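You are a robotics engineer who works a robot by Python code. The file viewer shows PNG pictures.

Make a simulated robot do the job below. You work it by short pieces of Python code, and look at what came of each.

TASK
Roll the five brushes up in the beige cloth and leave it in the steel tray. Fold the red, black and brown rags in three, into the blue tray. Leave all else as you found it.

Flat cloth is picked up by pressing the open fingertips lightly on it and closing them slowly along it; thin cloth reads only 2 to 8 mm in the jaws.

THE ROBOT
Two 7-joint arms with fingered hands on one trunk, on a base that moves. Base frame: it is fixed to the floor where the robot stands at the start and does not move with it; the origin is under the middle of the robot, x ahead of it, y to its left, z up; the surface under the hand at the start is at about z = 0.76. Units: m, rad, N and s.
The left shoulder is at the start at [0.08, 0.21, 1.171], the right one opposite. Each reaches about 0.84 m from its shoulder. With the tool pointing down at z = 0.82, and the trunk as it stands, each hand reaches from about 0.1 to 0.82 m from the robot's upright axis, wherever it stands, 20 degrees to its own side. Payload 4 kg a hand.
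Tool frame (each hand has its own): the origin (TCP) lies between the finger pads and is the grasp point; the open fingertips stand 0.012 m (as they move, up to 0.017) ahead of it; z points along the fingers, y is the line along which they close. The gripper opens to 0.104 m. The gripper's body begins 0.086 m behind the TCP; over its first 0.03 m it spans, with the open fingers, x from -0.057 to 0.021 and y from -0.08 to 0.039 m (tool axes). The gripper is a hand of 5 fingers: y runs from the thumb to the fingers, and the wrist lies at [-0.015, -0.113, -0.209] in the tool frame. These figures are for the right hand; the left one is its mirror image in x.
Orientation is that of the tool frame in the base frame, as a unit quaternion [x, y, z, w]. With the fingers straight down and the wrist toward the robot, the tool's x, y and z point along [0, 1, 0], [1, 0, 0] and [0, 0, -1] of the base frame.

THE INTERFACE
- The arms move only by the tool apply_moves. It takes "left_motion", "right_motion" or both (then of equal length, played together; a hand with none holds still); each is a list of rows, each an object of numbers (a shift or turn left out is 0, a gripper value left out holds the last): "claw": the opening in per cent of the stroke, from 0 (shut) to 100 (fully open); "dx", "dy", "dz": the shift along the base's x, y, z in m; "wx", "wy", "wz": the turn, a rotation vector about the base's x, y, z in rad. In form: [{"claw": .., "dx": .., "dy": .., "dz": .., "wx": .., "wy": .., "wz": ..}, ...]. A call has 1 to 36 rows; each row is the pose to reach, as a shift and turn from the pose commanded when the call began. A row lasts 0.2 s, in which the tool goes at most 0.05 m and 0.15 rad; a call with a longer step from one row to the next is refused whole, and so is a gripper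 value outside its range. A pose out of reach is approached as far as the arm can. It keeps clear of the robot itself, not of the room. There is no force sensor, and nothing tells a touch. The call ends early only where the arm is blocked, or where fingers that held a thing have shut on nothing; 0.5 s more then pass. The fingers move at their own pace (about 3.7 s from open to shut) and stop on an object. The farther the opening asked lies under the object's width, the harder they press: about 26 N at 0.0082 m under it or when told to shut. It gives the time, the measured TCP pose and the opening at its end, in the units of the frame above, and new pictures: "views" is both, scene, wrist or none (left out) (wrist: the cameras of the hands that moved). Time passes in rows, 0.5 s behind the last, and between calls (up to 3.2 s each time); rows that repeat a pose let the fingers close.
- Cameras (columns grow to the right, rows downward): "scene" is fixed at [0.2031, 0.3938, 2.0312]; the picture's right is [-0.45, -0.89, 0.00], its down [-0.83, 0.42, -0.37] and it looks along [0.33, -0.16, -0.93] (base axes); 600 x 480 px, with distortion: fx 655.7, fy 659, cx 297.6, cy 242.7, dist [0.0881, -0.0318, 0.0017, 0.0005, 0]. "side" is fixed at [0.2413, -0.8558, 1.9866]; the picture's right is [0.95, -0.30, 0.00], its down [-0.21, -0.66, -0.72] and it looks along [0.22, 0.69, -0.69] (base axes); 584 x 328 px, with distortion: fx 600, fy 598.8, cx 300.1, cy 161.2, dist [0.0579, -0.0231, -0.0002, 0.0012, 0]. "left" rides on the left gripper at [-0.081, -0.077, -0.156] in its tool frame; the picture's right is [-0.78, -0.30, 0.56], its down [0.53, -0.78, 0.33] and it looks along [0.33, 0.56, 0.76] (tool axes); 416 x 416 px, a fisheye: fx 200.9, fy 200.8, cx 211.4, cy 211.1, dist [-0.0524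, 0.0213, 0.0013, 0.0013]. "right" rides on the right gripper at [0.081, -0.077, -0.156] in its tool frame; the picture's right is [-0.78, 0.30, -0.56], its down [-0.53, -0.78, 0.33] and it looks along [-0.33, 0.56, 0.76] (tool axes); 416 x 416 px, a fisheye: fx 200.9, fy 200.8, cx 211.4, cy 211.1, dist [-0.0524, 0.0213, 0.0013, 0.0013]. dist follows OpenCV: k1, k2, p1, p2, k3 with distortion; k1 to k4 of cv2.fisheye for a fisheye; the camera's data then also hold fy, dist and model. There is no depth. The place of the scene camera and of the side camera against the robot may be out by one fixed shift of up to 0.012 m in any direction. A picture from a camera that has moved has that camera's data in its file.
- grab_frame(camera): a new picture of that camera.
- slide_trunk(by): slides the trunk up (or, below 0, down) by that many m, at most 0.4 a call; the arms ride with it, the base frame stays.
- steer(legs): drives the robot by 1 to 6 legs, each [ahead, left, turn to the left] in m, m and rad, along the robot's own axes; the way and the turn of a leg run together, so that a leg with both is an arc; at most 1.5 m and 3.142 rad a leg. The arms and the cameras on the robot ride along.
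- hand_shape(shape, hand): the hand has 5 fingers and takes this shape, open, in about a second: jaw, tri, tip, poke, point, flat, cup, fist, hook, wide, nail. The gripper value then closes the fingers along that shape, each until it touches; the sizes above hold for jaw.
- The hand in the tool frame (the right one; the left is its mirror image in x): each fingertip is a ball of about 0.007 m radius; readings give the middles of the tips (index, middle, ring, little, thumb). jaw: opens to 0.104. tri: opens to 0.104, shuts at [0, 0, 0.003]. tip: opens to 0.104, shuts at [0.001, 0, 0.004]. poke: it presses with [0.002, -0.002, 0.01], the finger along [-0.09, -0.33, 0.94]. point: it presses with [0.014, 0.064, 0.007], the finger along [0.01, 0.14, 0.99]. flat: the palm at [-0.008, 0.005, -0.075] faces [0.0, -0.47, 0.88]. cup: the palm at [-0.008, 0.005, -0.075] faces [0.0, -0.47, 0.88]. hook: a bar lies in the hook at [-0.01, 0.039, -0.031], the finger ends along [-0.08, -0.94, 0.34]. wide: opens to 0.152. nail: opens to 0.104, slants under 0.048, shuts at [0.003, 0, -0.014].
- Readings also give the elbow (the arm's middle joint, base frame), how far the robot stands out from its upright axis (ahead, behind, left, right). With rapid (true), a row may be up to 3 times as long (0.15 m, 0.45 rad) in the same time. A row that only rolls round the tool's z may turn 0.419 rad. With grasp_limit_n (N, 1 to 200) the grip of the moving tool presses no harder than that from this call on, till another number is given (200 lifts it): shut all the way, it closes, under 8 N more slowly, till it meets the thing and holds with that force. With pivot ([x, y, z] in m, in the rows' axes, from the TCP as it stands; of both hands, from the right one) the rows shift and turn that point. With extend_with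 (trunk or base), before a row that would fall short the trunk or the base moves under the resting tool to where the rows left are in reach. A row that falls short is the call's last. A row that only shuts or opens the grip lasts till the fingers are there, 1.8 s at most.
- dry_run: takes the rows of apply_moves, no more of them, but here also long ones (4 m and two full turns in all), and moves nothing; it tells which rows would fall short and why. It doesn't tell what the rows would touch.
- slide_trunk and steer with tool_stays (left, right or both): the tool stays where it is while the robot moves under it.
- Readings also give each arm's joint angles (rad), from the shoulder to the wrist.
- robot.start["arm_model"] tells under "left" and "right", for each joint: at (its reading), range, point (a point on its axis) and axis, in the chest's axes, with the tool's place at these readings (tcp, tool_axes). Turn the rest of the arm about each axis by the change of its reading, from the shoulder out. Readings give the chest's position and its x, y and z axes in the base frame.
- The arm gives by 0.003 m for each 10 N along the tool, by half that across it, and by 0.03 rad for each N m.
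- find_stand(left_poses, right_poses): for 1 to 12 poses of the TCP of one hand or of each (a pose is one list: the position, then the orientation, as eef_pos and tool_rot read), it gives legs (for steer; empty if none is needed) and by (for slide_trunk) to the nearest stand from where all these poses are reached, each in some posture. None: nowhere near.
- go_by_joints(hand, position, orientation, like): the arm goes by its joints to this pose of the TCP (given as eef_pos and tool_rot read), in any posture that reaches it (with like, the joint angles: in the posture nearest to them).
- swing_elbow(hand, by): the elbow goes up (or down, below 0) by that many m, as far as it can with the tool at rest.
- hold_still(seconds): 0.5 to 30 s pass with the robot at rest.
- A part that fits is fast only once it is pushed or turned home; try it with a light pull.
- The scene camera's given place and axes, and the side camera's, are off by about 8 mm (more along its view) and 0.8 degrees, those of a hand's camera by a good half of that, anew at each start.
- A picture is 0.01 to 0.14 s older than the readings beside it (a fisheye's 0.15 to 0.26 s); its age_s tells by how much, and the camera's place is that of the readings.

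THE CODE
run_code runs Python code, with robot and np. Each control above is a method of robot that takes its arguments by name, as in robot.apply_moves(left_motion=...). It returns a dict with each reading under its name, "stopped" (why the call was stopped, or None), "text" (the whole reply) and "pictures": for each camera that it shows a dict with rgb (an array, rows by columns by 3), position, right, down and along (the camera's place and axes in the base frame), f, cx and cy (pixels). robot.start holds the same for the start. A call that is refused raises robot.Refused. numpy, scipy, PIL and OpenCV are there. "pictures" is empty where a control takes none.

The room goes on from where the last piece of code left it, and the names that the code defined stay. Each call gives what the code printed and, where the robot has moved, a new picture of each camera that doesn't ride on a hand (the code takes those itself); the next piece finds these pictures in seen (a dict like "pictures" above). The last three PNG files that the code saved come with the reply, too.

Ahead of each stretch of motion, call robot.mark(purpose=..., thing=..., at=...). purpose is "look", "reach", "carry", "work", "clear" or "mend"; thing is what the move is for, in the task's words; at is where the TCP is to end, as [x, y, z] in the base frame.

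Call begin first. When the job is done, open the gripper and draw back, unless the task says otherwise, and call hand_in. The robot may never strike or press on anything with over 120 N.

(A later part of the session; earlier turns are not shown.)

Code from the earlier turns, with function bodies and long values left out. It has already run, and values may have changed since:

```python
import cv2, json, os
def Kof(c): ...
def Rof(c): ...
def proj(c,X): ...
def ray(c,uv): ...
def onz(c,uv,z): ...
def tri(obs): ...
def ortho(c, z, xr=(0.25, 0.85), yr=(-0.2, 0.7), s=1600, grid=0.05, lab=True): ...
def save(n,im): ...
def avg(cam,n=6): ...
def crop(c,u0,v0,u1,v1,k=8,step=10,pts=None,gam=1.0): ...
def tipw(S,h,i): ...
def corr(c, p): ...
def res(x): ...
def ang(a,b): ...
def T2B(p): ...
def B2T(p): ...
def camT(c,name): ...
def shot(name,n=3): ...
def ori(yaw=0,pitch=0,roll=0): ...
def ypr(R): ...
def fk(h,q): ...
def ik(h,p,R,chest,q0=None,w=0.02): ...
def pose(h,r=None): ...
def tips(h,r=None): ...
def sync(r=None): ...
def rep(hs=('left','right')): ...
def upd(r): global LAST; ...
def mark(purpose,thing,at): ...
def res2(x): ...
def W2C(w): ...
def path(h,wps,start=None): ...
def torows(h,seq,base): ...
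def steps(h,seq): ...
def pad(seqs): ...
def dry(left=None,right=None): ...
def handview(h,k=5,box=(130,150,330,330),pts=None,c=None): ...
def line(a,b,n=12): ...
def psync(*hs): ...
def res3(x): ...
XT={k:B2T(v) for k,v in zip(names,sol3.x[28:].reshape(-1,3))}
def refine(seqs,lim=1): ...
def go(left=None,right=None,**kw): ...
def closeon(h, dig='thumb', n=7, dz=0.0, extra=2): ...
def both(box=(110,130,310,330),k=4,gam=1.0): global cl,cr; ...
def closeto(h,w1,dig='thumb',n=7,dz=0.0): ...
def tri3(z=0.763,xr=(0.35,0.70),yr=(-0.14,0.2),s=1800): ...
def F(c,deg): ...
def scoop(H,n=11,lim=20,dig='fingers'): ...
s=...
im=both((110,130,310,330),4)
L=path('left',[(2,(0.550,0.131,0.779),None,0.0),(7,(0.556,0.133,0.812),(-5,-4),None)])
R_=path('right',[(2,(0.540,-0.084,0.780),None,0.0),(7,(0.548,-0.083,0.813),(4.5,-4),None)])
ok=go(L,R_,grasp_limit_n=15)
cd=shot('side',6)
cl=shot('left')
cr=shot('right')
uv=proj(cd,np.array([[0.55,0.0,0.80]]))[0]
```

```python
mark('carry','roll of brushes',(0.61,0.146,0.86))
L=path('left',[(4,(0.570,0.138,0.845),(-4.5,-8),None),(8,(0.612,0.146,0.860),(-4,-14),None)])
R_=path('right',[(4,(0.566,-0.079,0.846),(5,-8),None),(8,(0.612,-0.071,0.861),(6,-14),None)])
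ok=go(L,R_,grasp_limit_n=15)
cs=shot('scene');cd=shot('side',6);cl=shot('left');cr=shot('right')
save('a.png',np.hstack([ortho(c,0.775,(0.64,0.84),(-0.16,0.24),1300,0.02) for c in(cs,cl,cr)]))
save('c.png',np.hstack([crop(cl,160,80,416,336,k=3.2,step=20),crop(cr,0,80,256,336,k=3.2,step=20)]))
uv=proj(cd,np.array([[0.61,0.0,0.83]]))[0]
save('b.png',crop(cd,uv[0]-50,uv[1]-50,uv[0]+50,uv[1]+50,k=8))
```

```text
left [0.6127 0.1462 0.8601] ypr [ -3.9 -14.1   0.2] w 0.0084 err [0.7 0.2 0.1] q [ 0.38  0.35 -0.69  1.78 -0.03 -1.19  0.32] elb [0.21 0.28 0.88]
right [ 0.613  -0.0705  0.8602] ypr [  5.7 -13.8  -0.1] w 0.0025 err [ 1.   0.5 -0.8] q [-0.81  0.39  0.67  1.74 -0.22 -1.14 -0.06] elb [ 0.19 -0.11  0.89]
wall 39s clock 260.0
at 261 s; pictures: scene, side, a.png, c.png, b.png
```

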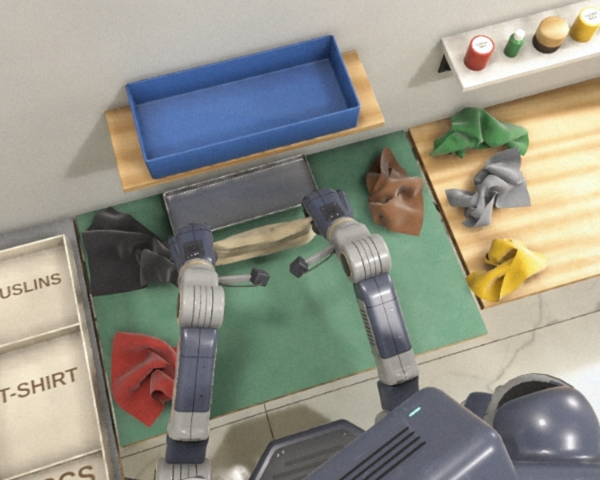

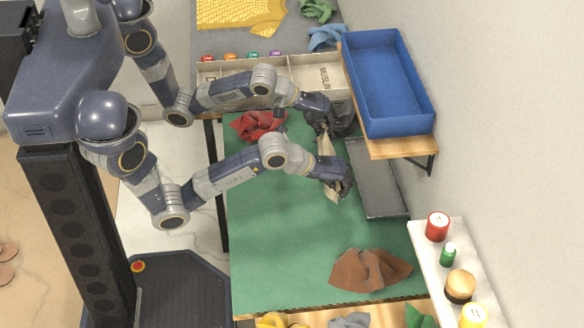

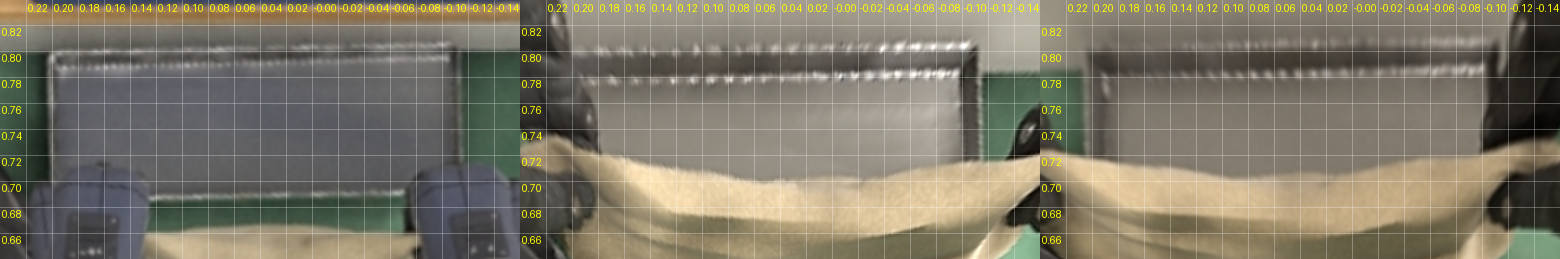

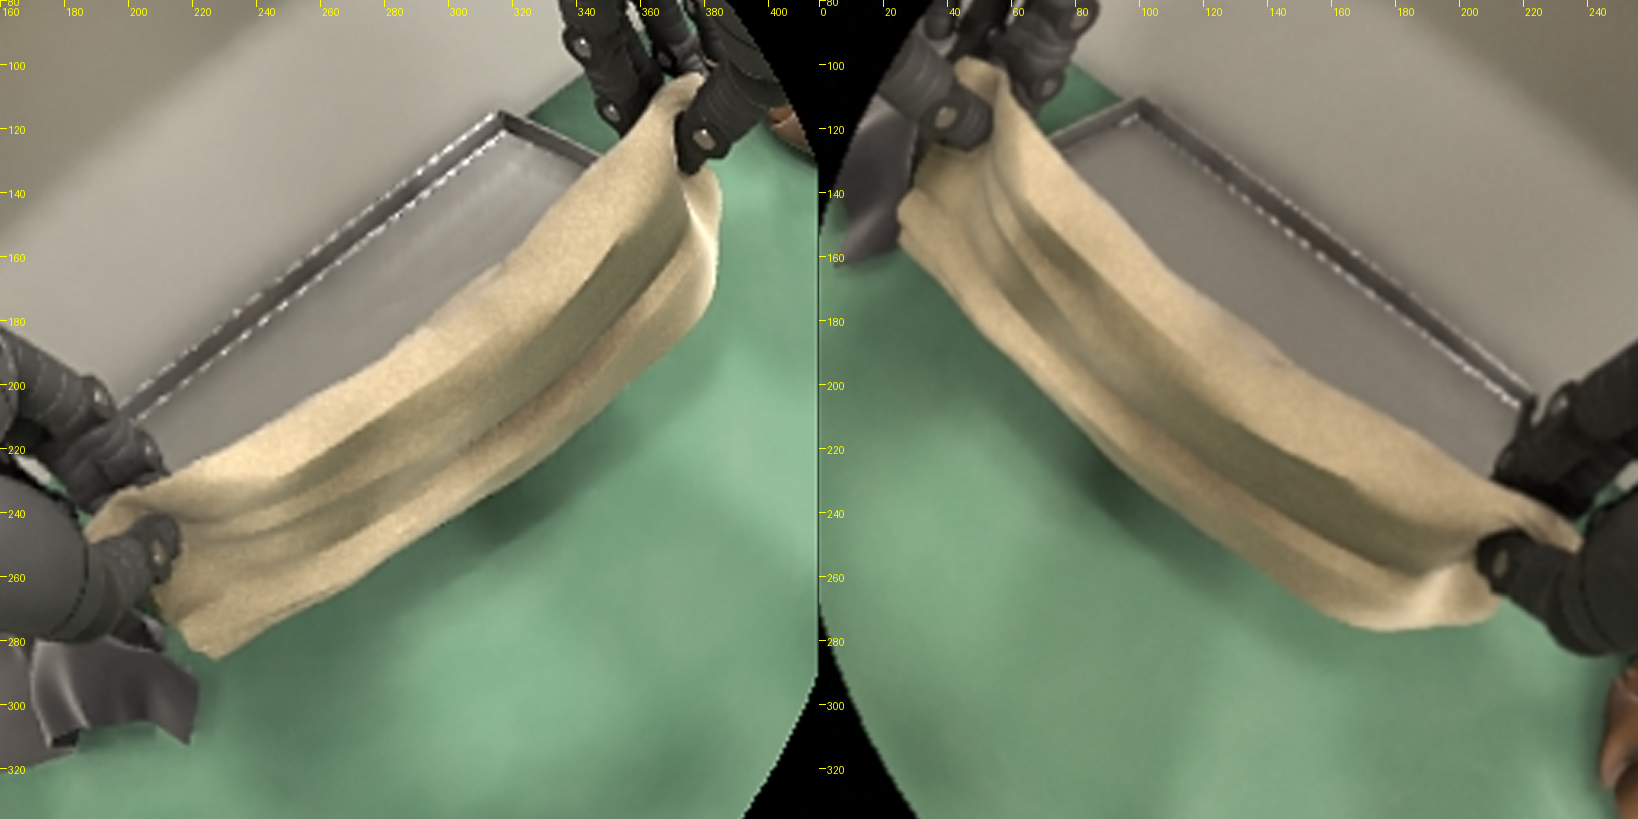

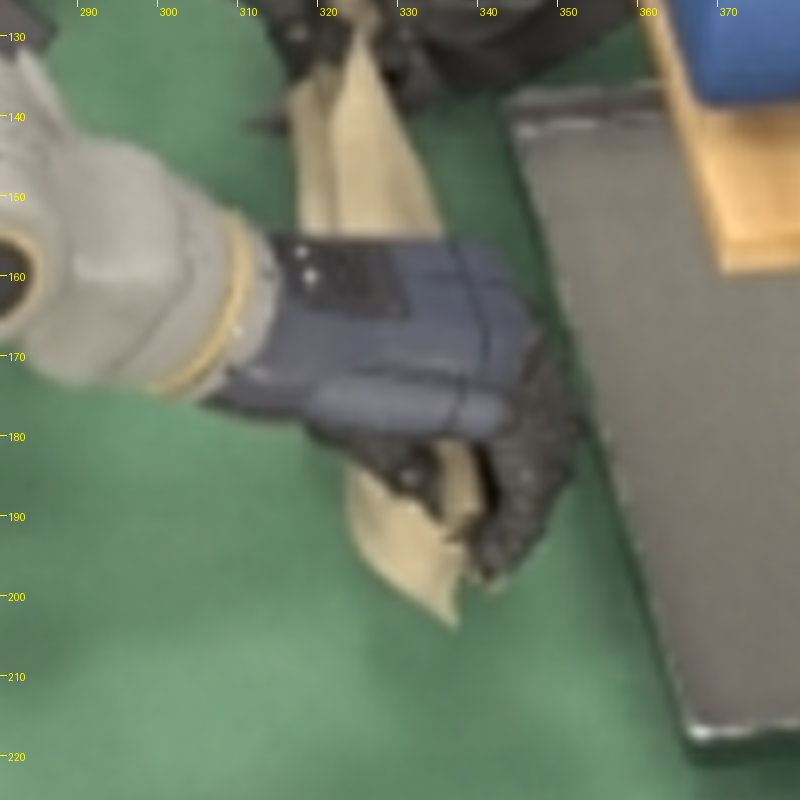

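```python
print(tri([(cl,np.array([[227.2,286.3]])),(cr,np.array([[25.3,155]]))]))
print(tri([(cl,np.array([[219,280]])),(cr,np.array([[24,146]]))]))
# far side bump
print(tri([(cl,np.array([[316,162]])),(cr,np.array([[146,193]]))]))
print({k:np.round(v,3) for k,v in XT.items()} if isinstance(XT,dict) else np.round(XT,3))
save('c.png',np.hstack([crop(c,0,0,416,416,k=2,step=20) for c in (cl,cr)]))
```

```text
(array([0.5985, 0.17  , 0.7999]), [0.0016, 0.0016])
(array([0.5961, 0.1653, 0.8217]), [0.0009, 0.0009])
(array([0.6201, 0.0111, 0.8605]), [0.0007, 0.0007])
{'bBL': array([0.8  , 0.191, 1.149]), 'bBR': array([ 0.801, -0.151,  1.152]), 'bFL': array([0.661, 0.19 , 1.15 ]), 'bFR': array([ 0.66 , -0.15 ,  1.152]), 'bkE': array([ 0.575, -0.182,  0.766]), 'bkT': array([ 0.758, -0.183,  0.768]), 'blE': array([ 0.652, -0.025,  0.766]), 'blT': array([0.647, 0.157, 0.767]), 'brC': array([ 0.566, -0.289,  0.762]), 'cFL': array([0.627, 0.158, 0.761]), 'cFR': array([ 0.626, -0.112,  0.761]), 'cNL': array([0.355, 0.161, 0.761]), 'cNR': array([ 0.354, -0.109,  0.761]), 'can': array([ 0.742, -0.405,  1.107]), 'cap': array([ 0.743, -0.47 ,  1.111]), 'reE': array([ 0.488, -0.14 ,  0.766]), 'reT': array([ 0.672, -0.145,  0.768]), 'sBR': array([ 0.804, -0.2  ,  1.091]), 'sFL': array([0.656, 0.24 , 1.087]), 'sFR': array([ 0.657, -0.2  ,  1.089]), 'stFL': array([0.788, 0.202, 0.778]), 'stFR': array([ 0.793, -0.111,  0.779]), 'stNL': array([0.675, 0.198, 0.779]), 'stNR': array([ 0.682, -0.114,  0.778]), 'tFR': array([ 0.807, -0.346,  0.76 ]), 'tNR': array([ 0.329, -0.346,  0.76 ]), 'wFL': array([ 0.698, -0.365,  1.062]), 'whE': array([0.342, 0.18 , 0.766]), 'whT': array([0.527, 0.181, 0.766]), 'yeE': array([0.575, 0.181, 0.765]), 'yeT': array([0.576, 0.365, 0.766])}
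at 261 s; pictures: c.png
```

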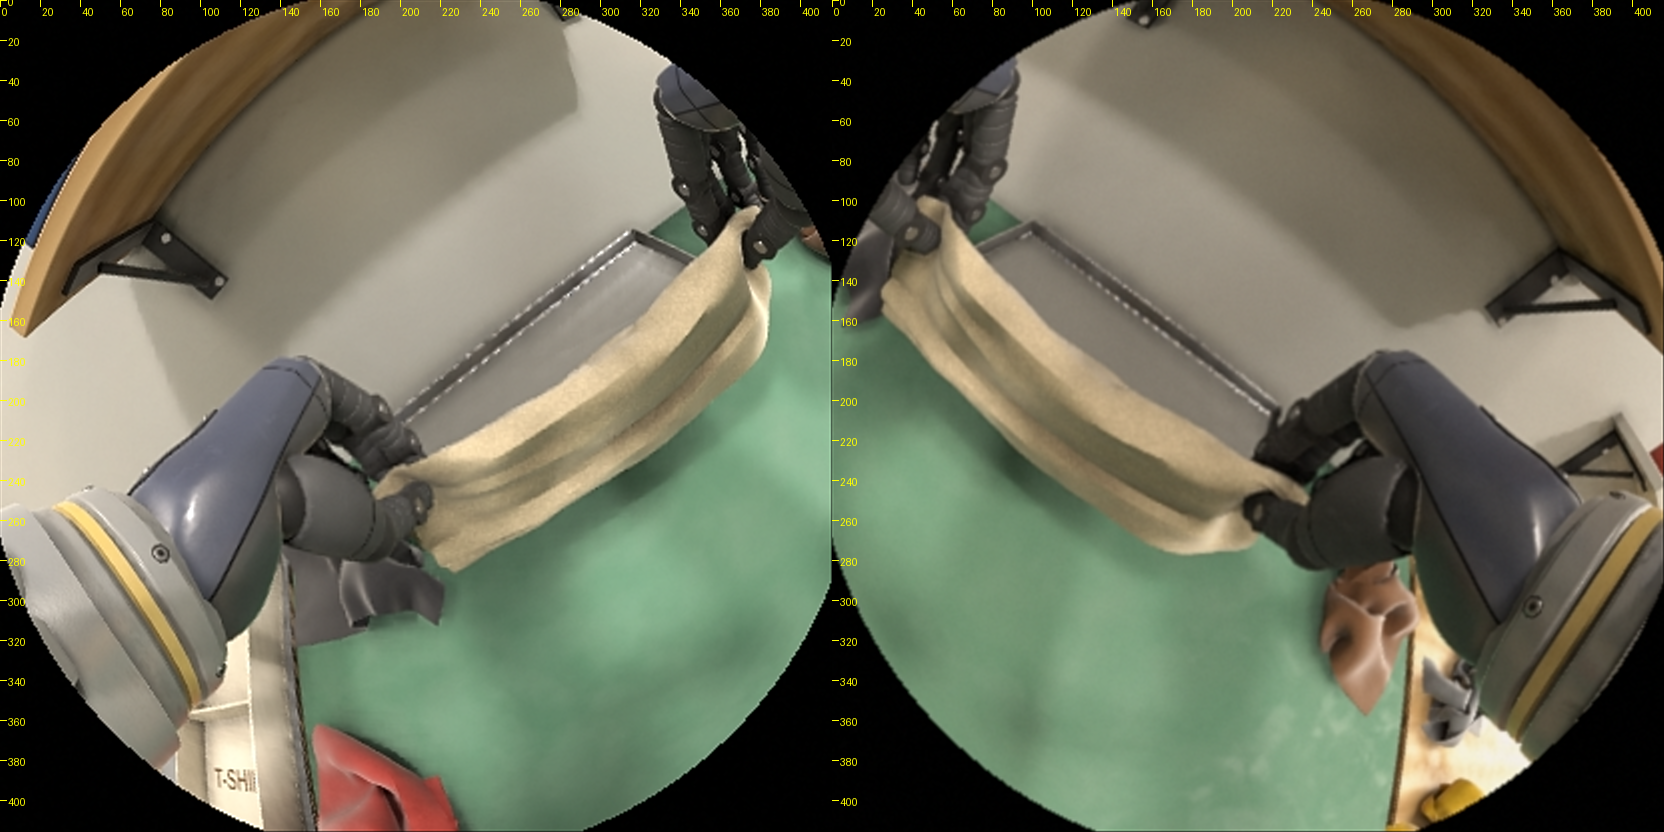

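```python
def onu(c,uv,u):
    r=ray(c,np.array([uv],float))[0];return c['position']+r*(u-c['position'][0])/r[0]
print(onu(cl,(106,146),0.81),onu(cr,(331,160),0.81))
mark('carry','roll of brushes',(0.728,0.151,0.781))
S={}
for h,v,yw,du in(('left',0.151,-3,-0.002),('right',-0.066,7,0.003)):
    S[h]=path(h,[(4,(0.700+du,v,0.858),(yw,-20),None),(8,(0.758+du,v,0.843),(yw,-24),None),(10,(0.762+du,v,0.822),(yw,-24),None),(15,(0.735+du,v,0.797),(yw,-20),None),(19,(0.727+du,v,0.781),(yw,-15),None)])
dry(**S)
```

```text
[0.81   0.2212 0.9878] [ 0.81   -0.1757  0.9862]
{'left': array([0.029, 0.035]), 'right': array([0.03 , 0.035])} 19
every row is in reach
left fingertips at the last pose, as now bent (base frame): [[0.805, 0.307, 0.78], [0.805, 0.323, 0.781], [0.807, 0.341, 0.783], [0.809, 0.356, 0.795], [0.792, 0.315, 0.781]]
right fingertips at the last pose, as now bent (base frame): [[0.771, 0.107, 0.779], [0.768, 0.09, 0.78], [0.764, 0.073, 0.782], [0.761, 0.059, 0.794], [0.758, 0.101, 0.779]]
at 261 s; pictures: scene, side
```

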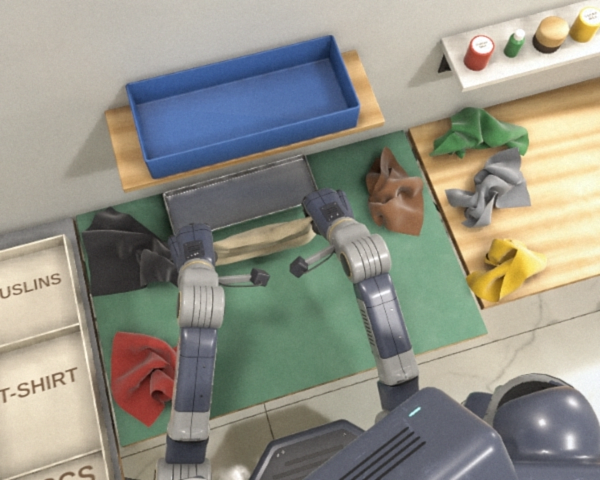

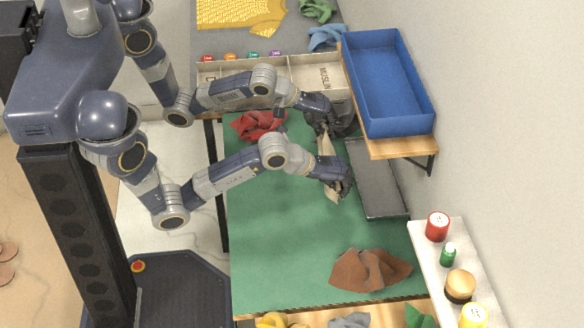

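```python
ok=go(**S,grasp_limit_n=15)
cs=shot('scene');cd=shot('side',6);cl=shot('left');cr=shot('right')
save('a.png',np.hstack([ortho(c,0.775,(0.64,0.84),(-0.16,0.24),1300,0.02) for c in(cs,cl,cr)]))
save('c.png',np.hstack([crop(cl,160,80,416,336,k=3.2,step=20),crop(cr,0,80,256,336,k=3.2,step=20)]))
uv=proj(cd,np.array([[0.73,0.02,0.78]]))[0]
save('b.png',crop(cd,uv[0]-50,uv[1]-50,uv[0]+50,uv[1]+50,k=8))
```

```text
left [0.7253 0.1508 0.7809] ypr [ -3.1 -14.7  -0.1] w 0.0084 err [ 0.3 -0.2 -0.1] q [ 0.27  0.6  -0.69  1.16  0.03 -0.79  0.44] elb [0.28 0.29 0.91]
right [ 0.7302 -0.0656  0.7802] ypr [  6.7 -15.3   0.1] w 0.0025 err [ 0.2  0.4 -0.8] q [-0.56  0.64  0.65  1.09 -0.21 -0.72 -0.2 ] elb [ 0.27 -0.09  0.92]
wall 79s clock 264.7
at 265 s; pictures: scene, side, a.png, c.png, b.png
```

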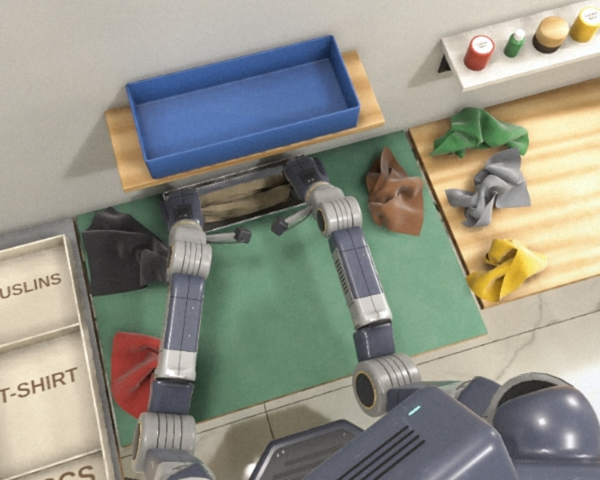

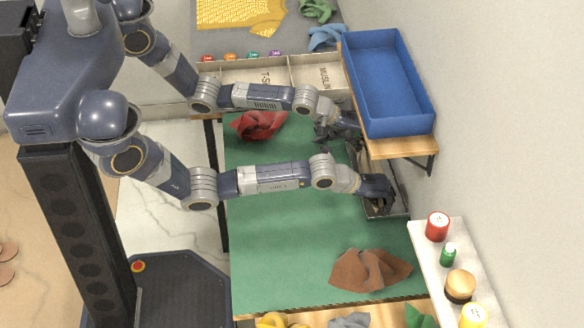

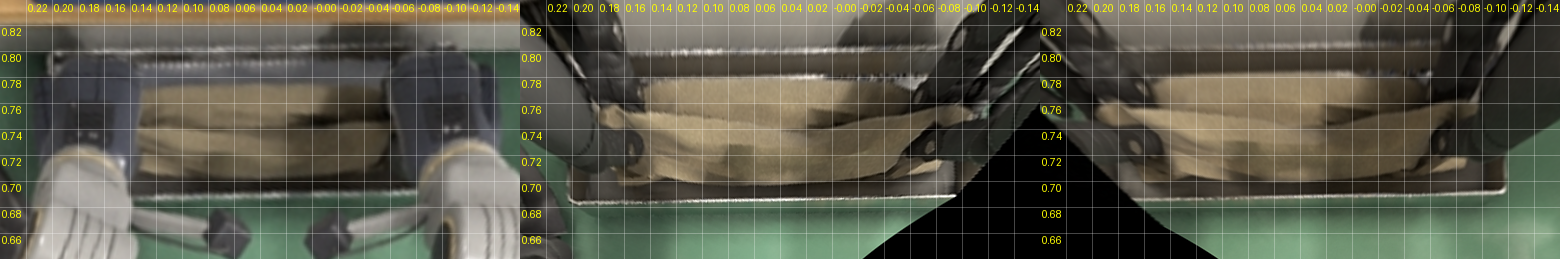

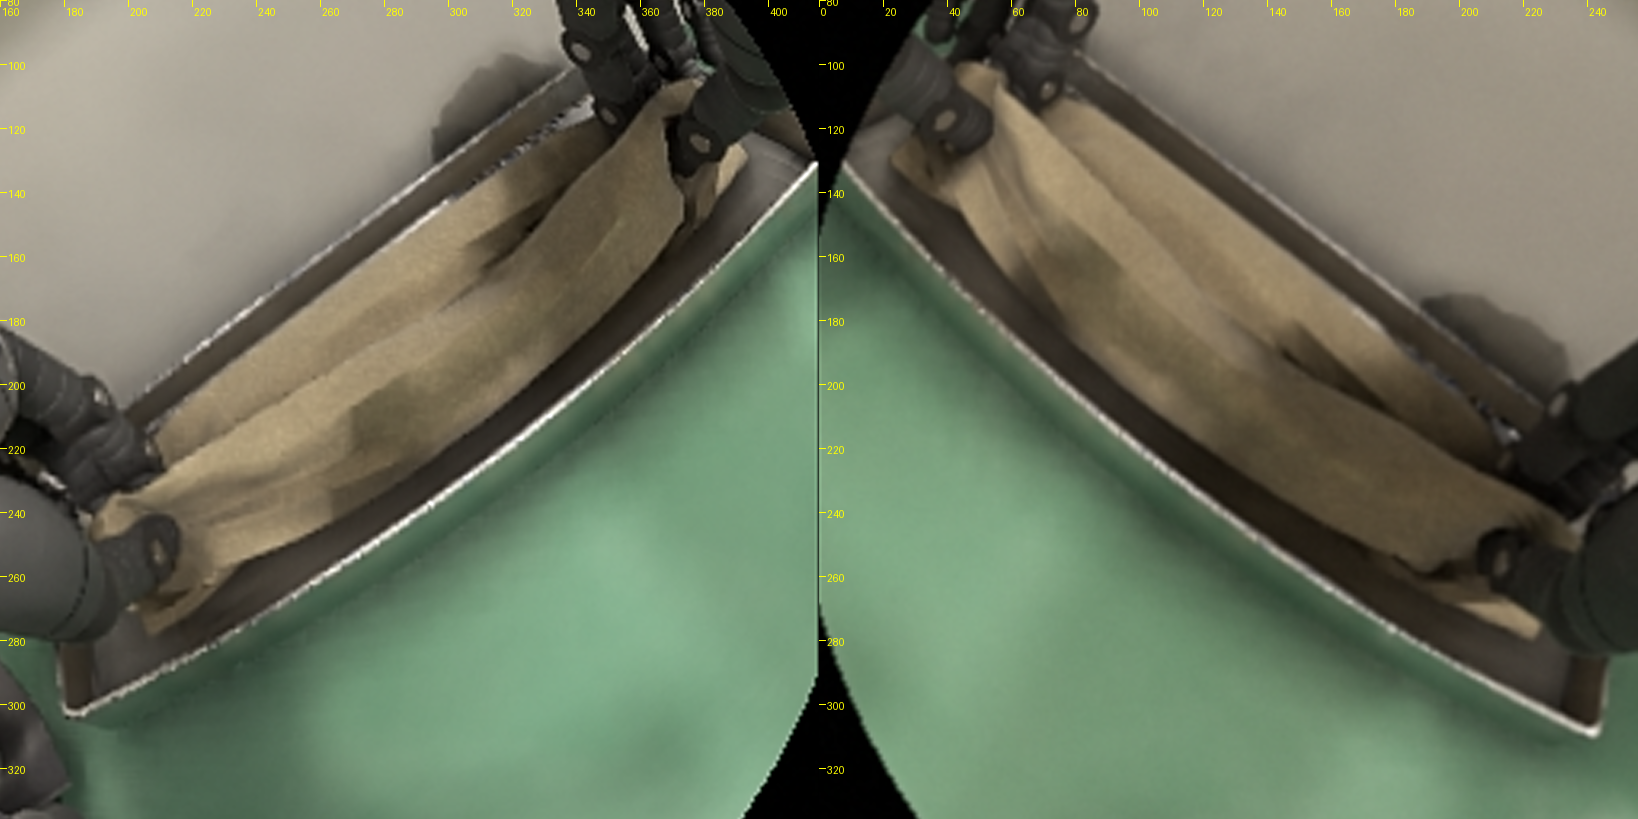

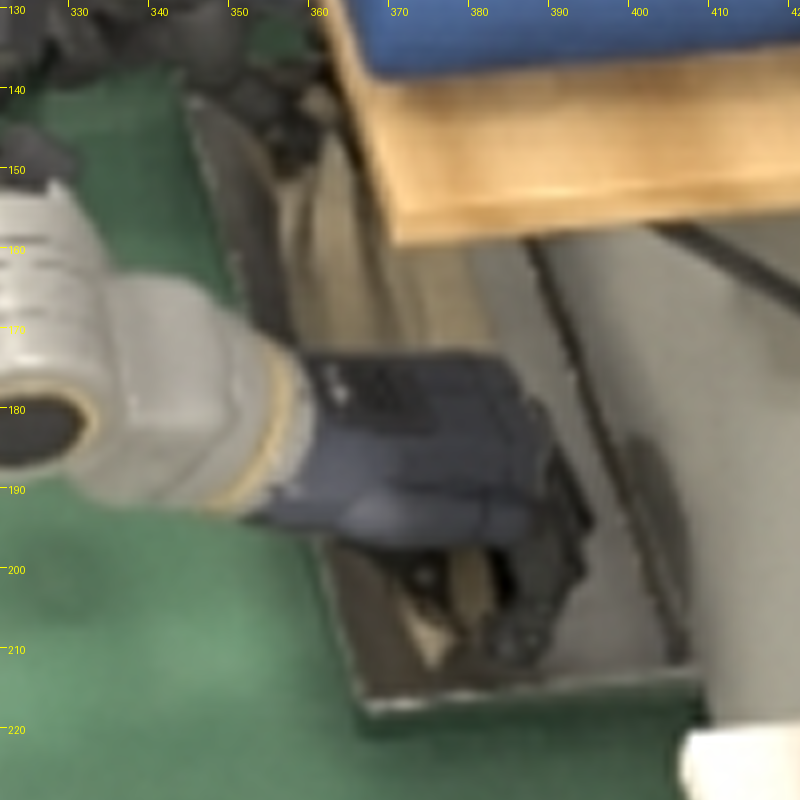

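```python
cs=shot('scene',8);cd=shot('side',8);cl=shot('left',4);cr=shot('right',4)
for c in(cs,cd,cl,cr):print(np.round(c['position'],3))
def gam(im,g=0.6): return (255*(im/255.)**g).astype(np.uint8)
rows=[np.hstack([gam(ortho(c,z,(0.68,0.81),(-0.04,0.13),2600,0.01)) for c in(cd,cs,cl,cr)]) for z in(0.763,0.775,0.787)]
save('a.png',np.vstack(rows))
save('c.png',np.hstack([crop(cl,170,90,400,300,k=3.8,step=20,gam=0.65),crop(cr,15,90,245,300,k=3.8,step=20,gam=0.65)]))
```

```text
[0.131 0.12  2.03 ]
[ 0.395 -1.099  1.982]
[0.6   0.069 0.916]
[0.61  0.004 0.908]
at 265 s; pictures: a.png, c.png
```

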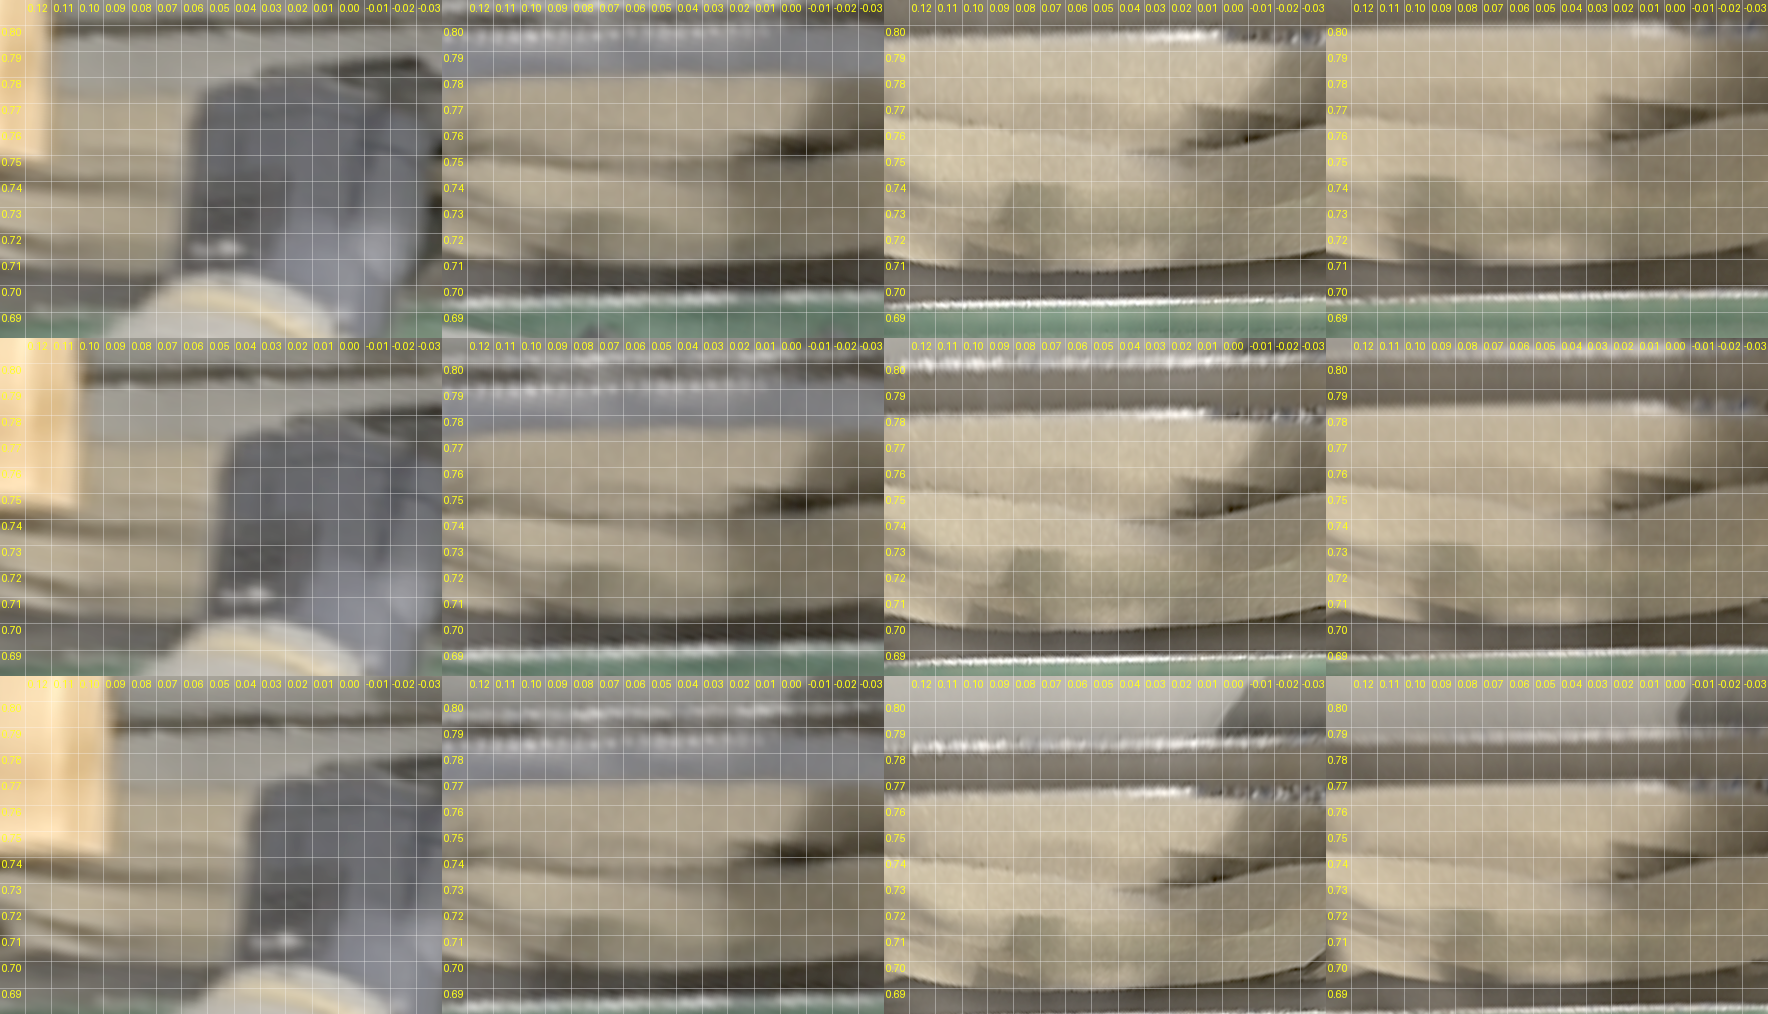

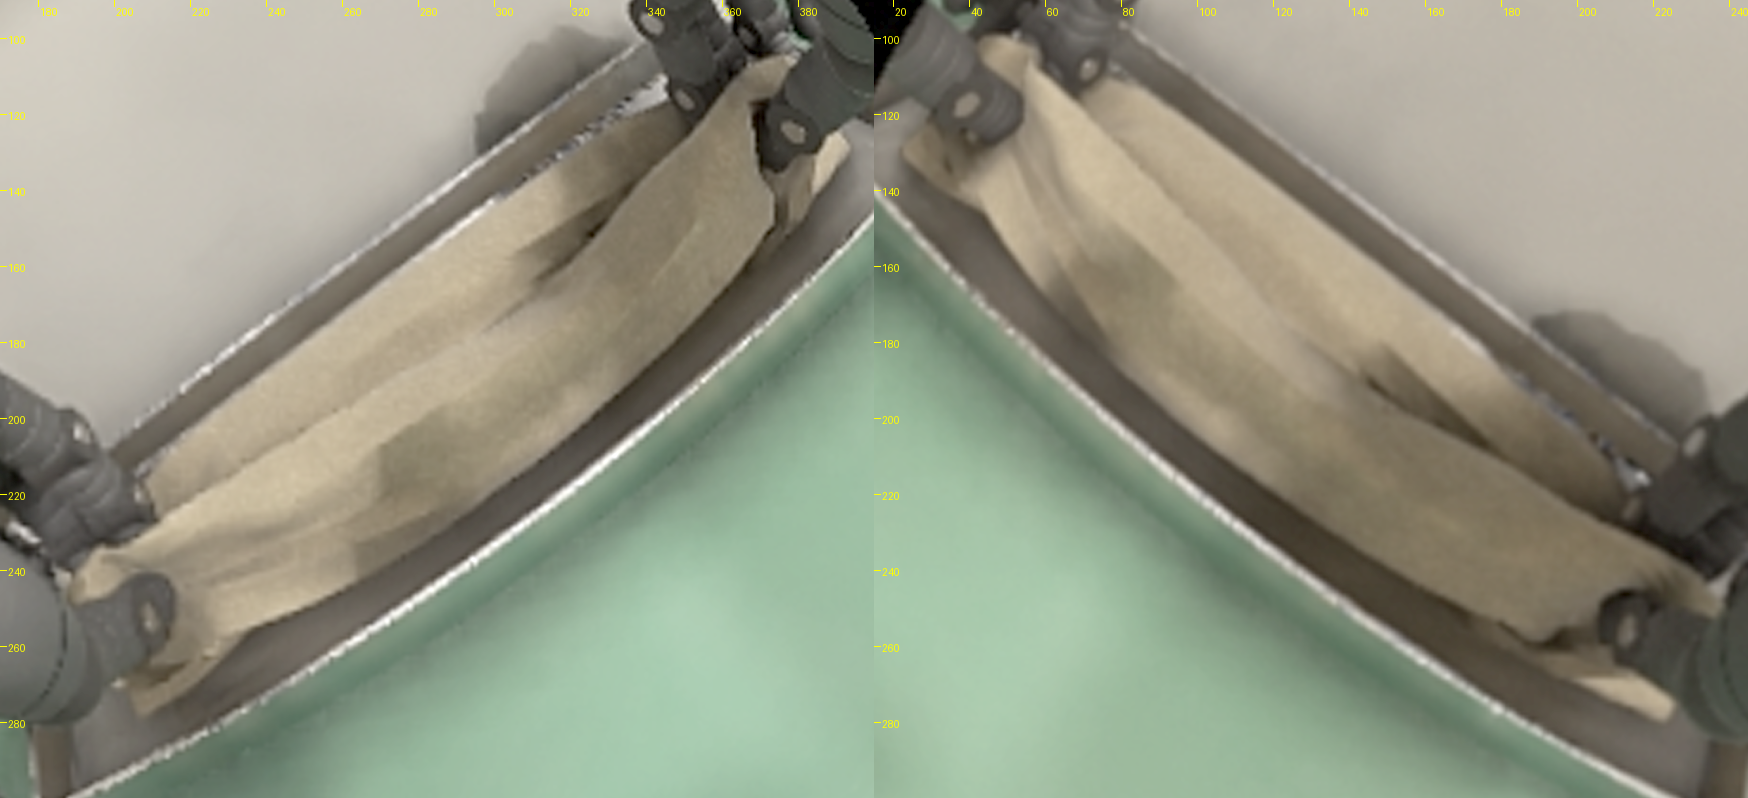

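```python
mark('mend','roll of brushes',(0.535,0.135,0.79))
S={}
for h,v,yw,du in(('left',0.151,-3,-0.002),('right',-0.066,7,0.003)):
    v2=v-0.016
    S[h]=path(h,[(4,(0.742+du,v,0.815),(yw,-20),None),(7,(0.735+du,v,0.858),(yw,-22),None),(11,(0.63,v-0.008,0.868),(yw-1,-12),None),(16,(0.505,v2,0.848),(yw-1.5,-3),None),(18,(0.497,v2,0.828),(yw-1.5,0),None),(23,(0.527,v2,0.804),(yw-1.5,2),None),(26,(0.532,v2,0.790),(yw-1.5,2),None)])
ok=go(**S,grasp_limit_n=15)
cs=shot('scene');cd=shot('side',6);cl=shot('left');cr=shot('right')
save('a.png',tri3(0.772,(0.42,0.64),(-0.16,0.2),1500))
save('c.png',np.hstack([crop(cl,160,80,416,336,k=3.2,step=20),crop(cr,0,80,256,336,k=3.2,step=20)]))
uv=proj(cd,np.array([[0.53,0.0,0.77]]))[0]
save('b.png',crop(cd,uv[0]-50,uv[1]-50,uv[0]+50,uv[1]+45,k=8))
```

```text
left [0.5318 0.1353 0.7894] ypr [-4.7  2.   0.2] w 0.0081 err [-0.2  0.3 -0.6] q [ 0.4   0.21 -0.73  1.8  -0.03 -1.36  0.29] elb [0.17 0.26 0.87]
right [ 0.5324 -0.0815  0.79  ] ypr [5.5 1.8 0.1] w 0.0025 err [ 0.4  0.5 -0. ] q [-0.87  0.22  0.68  1.78 -0.17 -1.33  0.04] elb [ 0.16 -0.14  0.87]
wall 111s clock 270.3
at 270 s; pictures: scene, side, a.png, c.png, b.png
```

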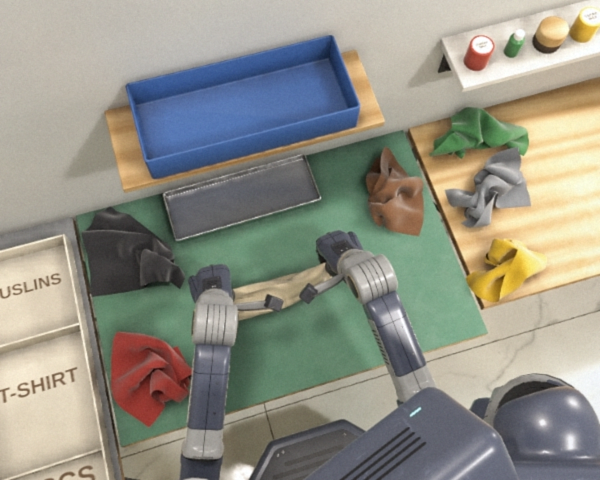

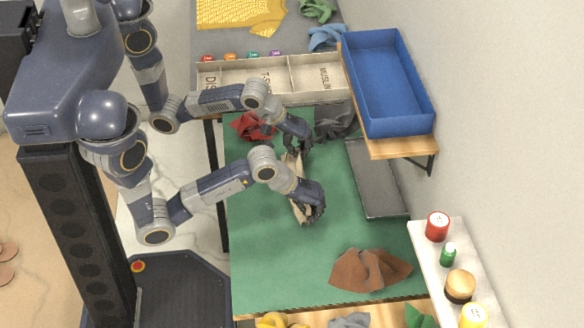

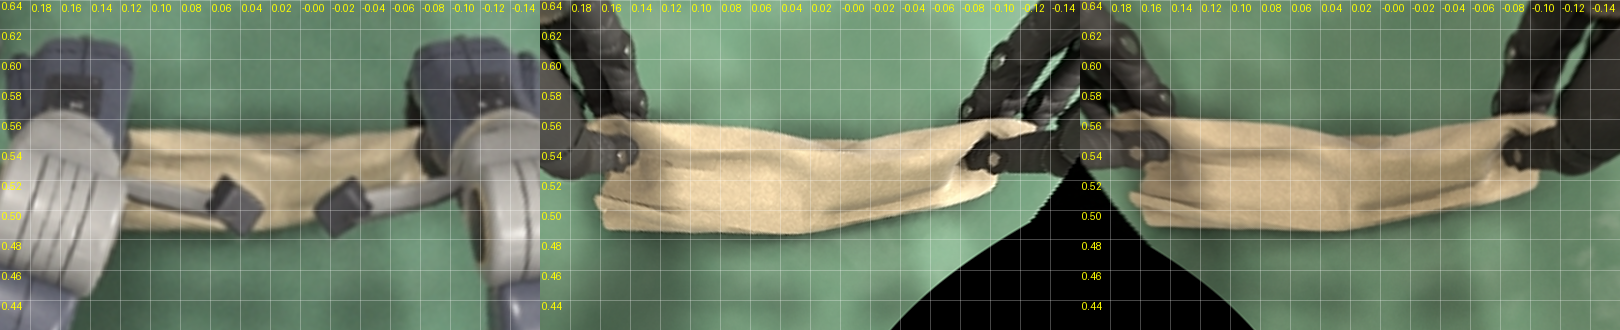

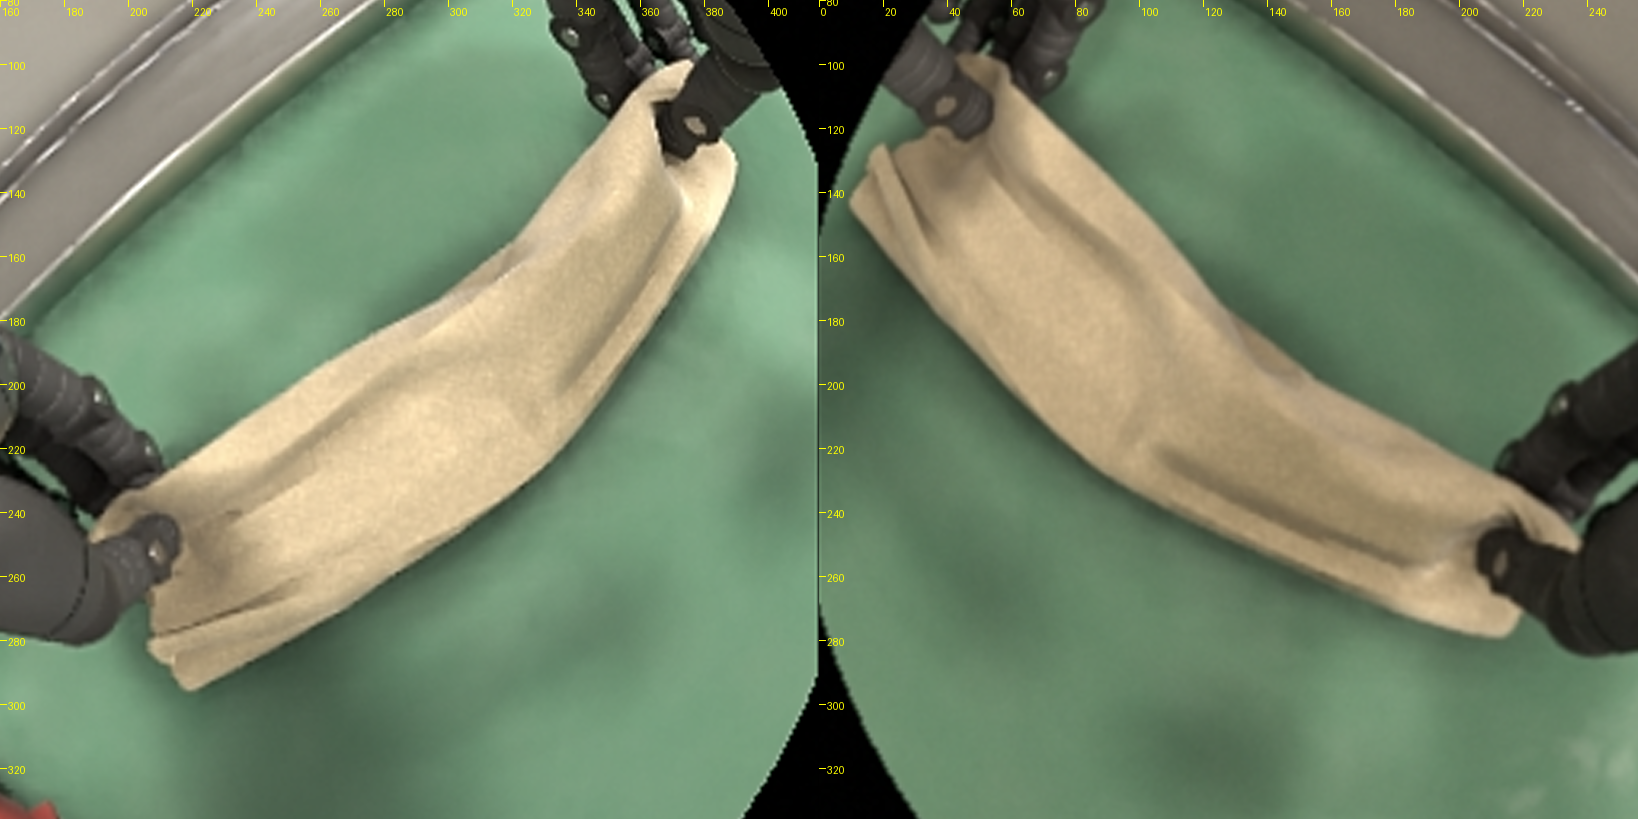

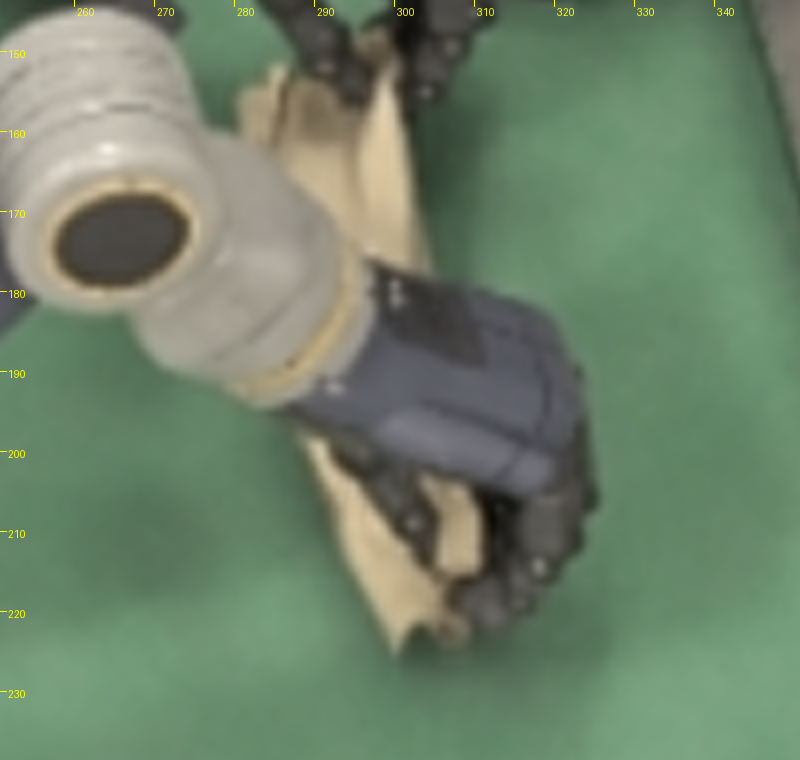

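```python
mark('mend','roll of brushes',(0.497,0.135,0.815))
S={}
for h,v,yw in(('left',0.135,-4.5),('right',-0.082,5.5)):
    S[h]=path(h,[(1,(0.531,v,0.788),None,0.008),(6,(0.515,v,0.783),(yw,-2),0.036),(9,(0.512,v,0.812),None,0.042),(11,(0.497,v,0.818),None,None)])
ok=go(**S)
cs=shot('scene');cd=shot('side',6);cl=shot('left');cr=shot('right')
save('a.png',tri3(0.768,(0.42,0.64),(-0.16,0.2),1500))
save('c.png',np.hstack([crop(cl,160,80,416,336,k=3.2,step=20),crop(cr,0,80,256,336,k=3.2,step=20)]))
uv=proj(cd,np.array([[0.53,0.0,0.77]]))[0]
save('b.png',crop(cd,uv[0]-50,uv[1]-50,uv[0]+50,uv[1]+45,k=8))
```

```text
left [0.4971 0.1349 0.8177] ypr [-4.4 -1.7  0.1] w 0.0409 err [ 0.1 -0.1 -0.3] q [ 0.41  0.06 -0.73  2.   -0.13 -1.39  0.24] elb [0.14 0.25 0.87]
right [ 0.4977 -0.082   0.8173] ypr [ 5.6 -1.9 -0.1] w 0.0422 err [ 0.7 -0.  -0.7] q [-0.93  0.08  0.64  1.98 -0.16 -1.37  0.14] elb [ 0.13 -0.17  0.87]
wall 35s clock 273.0
at 273 s; pictures: scene, side, a.png, c.png, b.png
```

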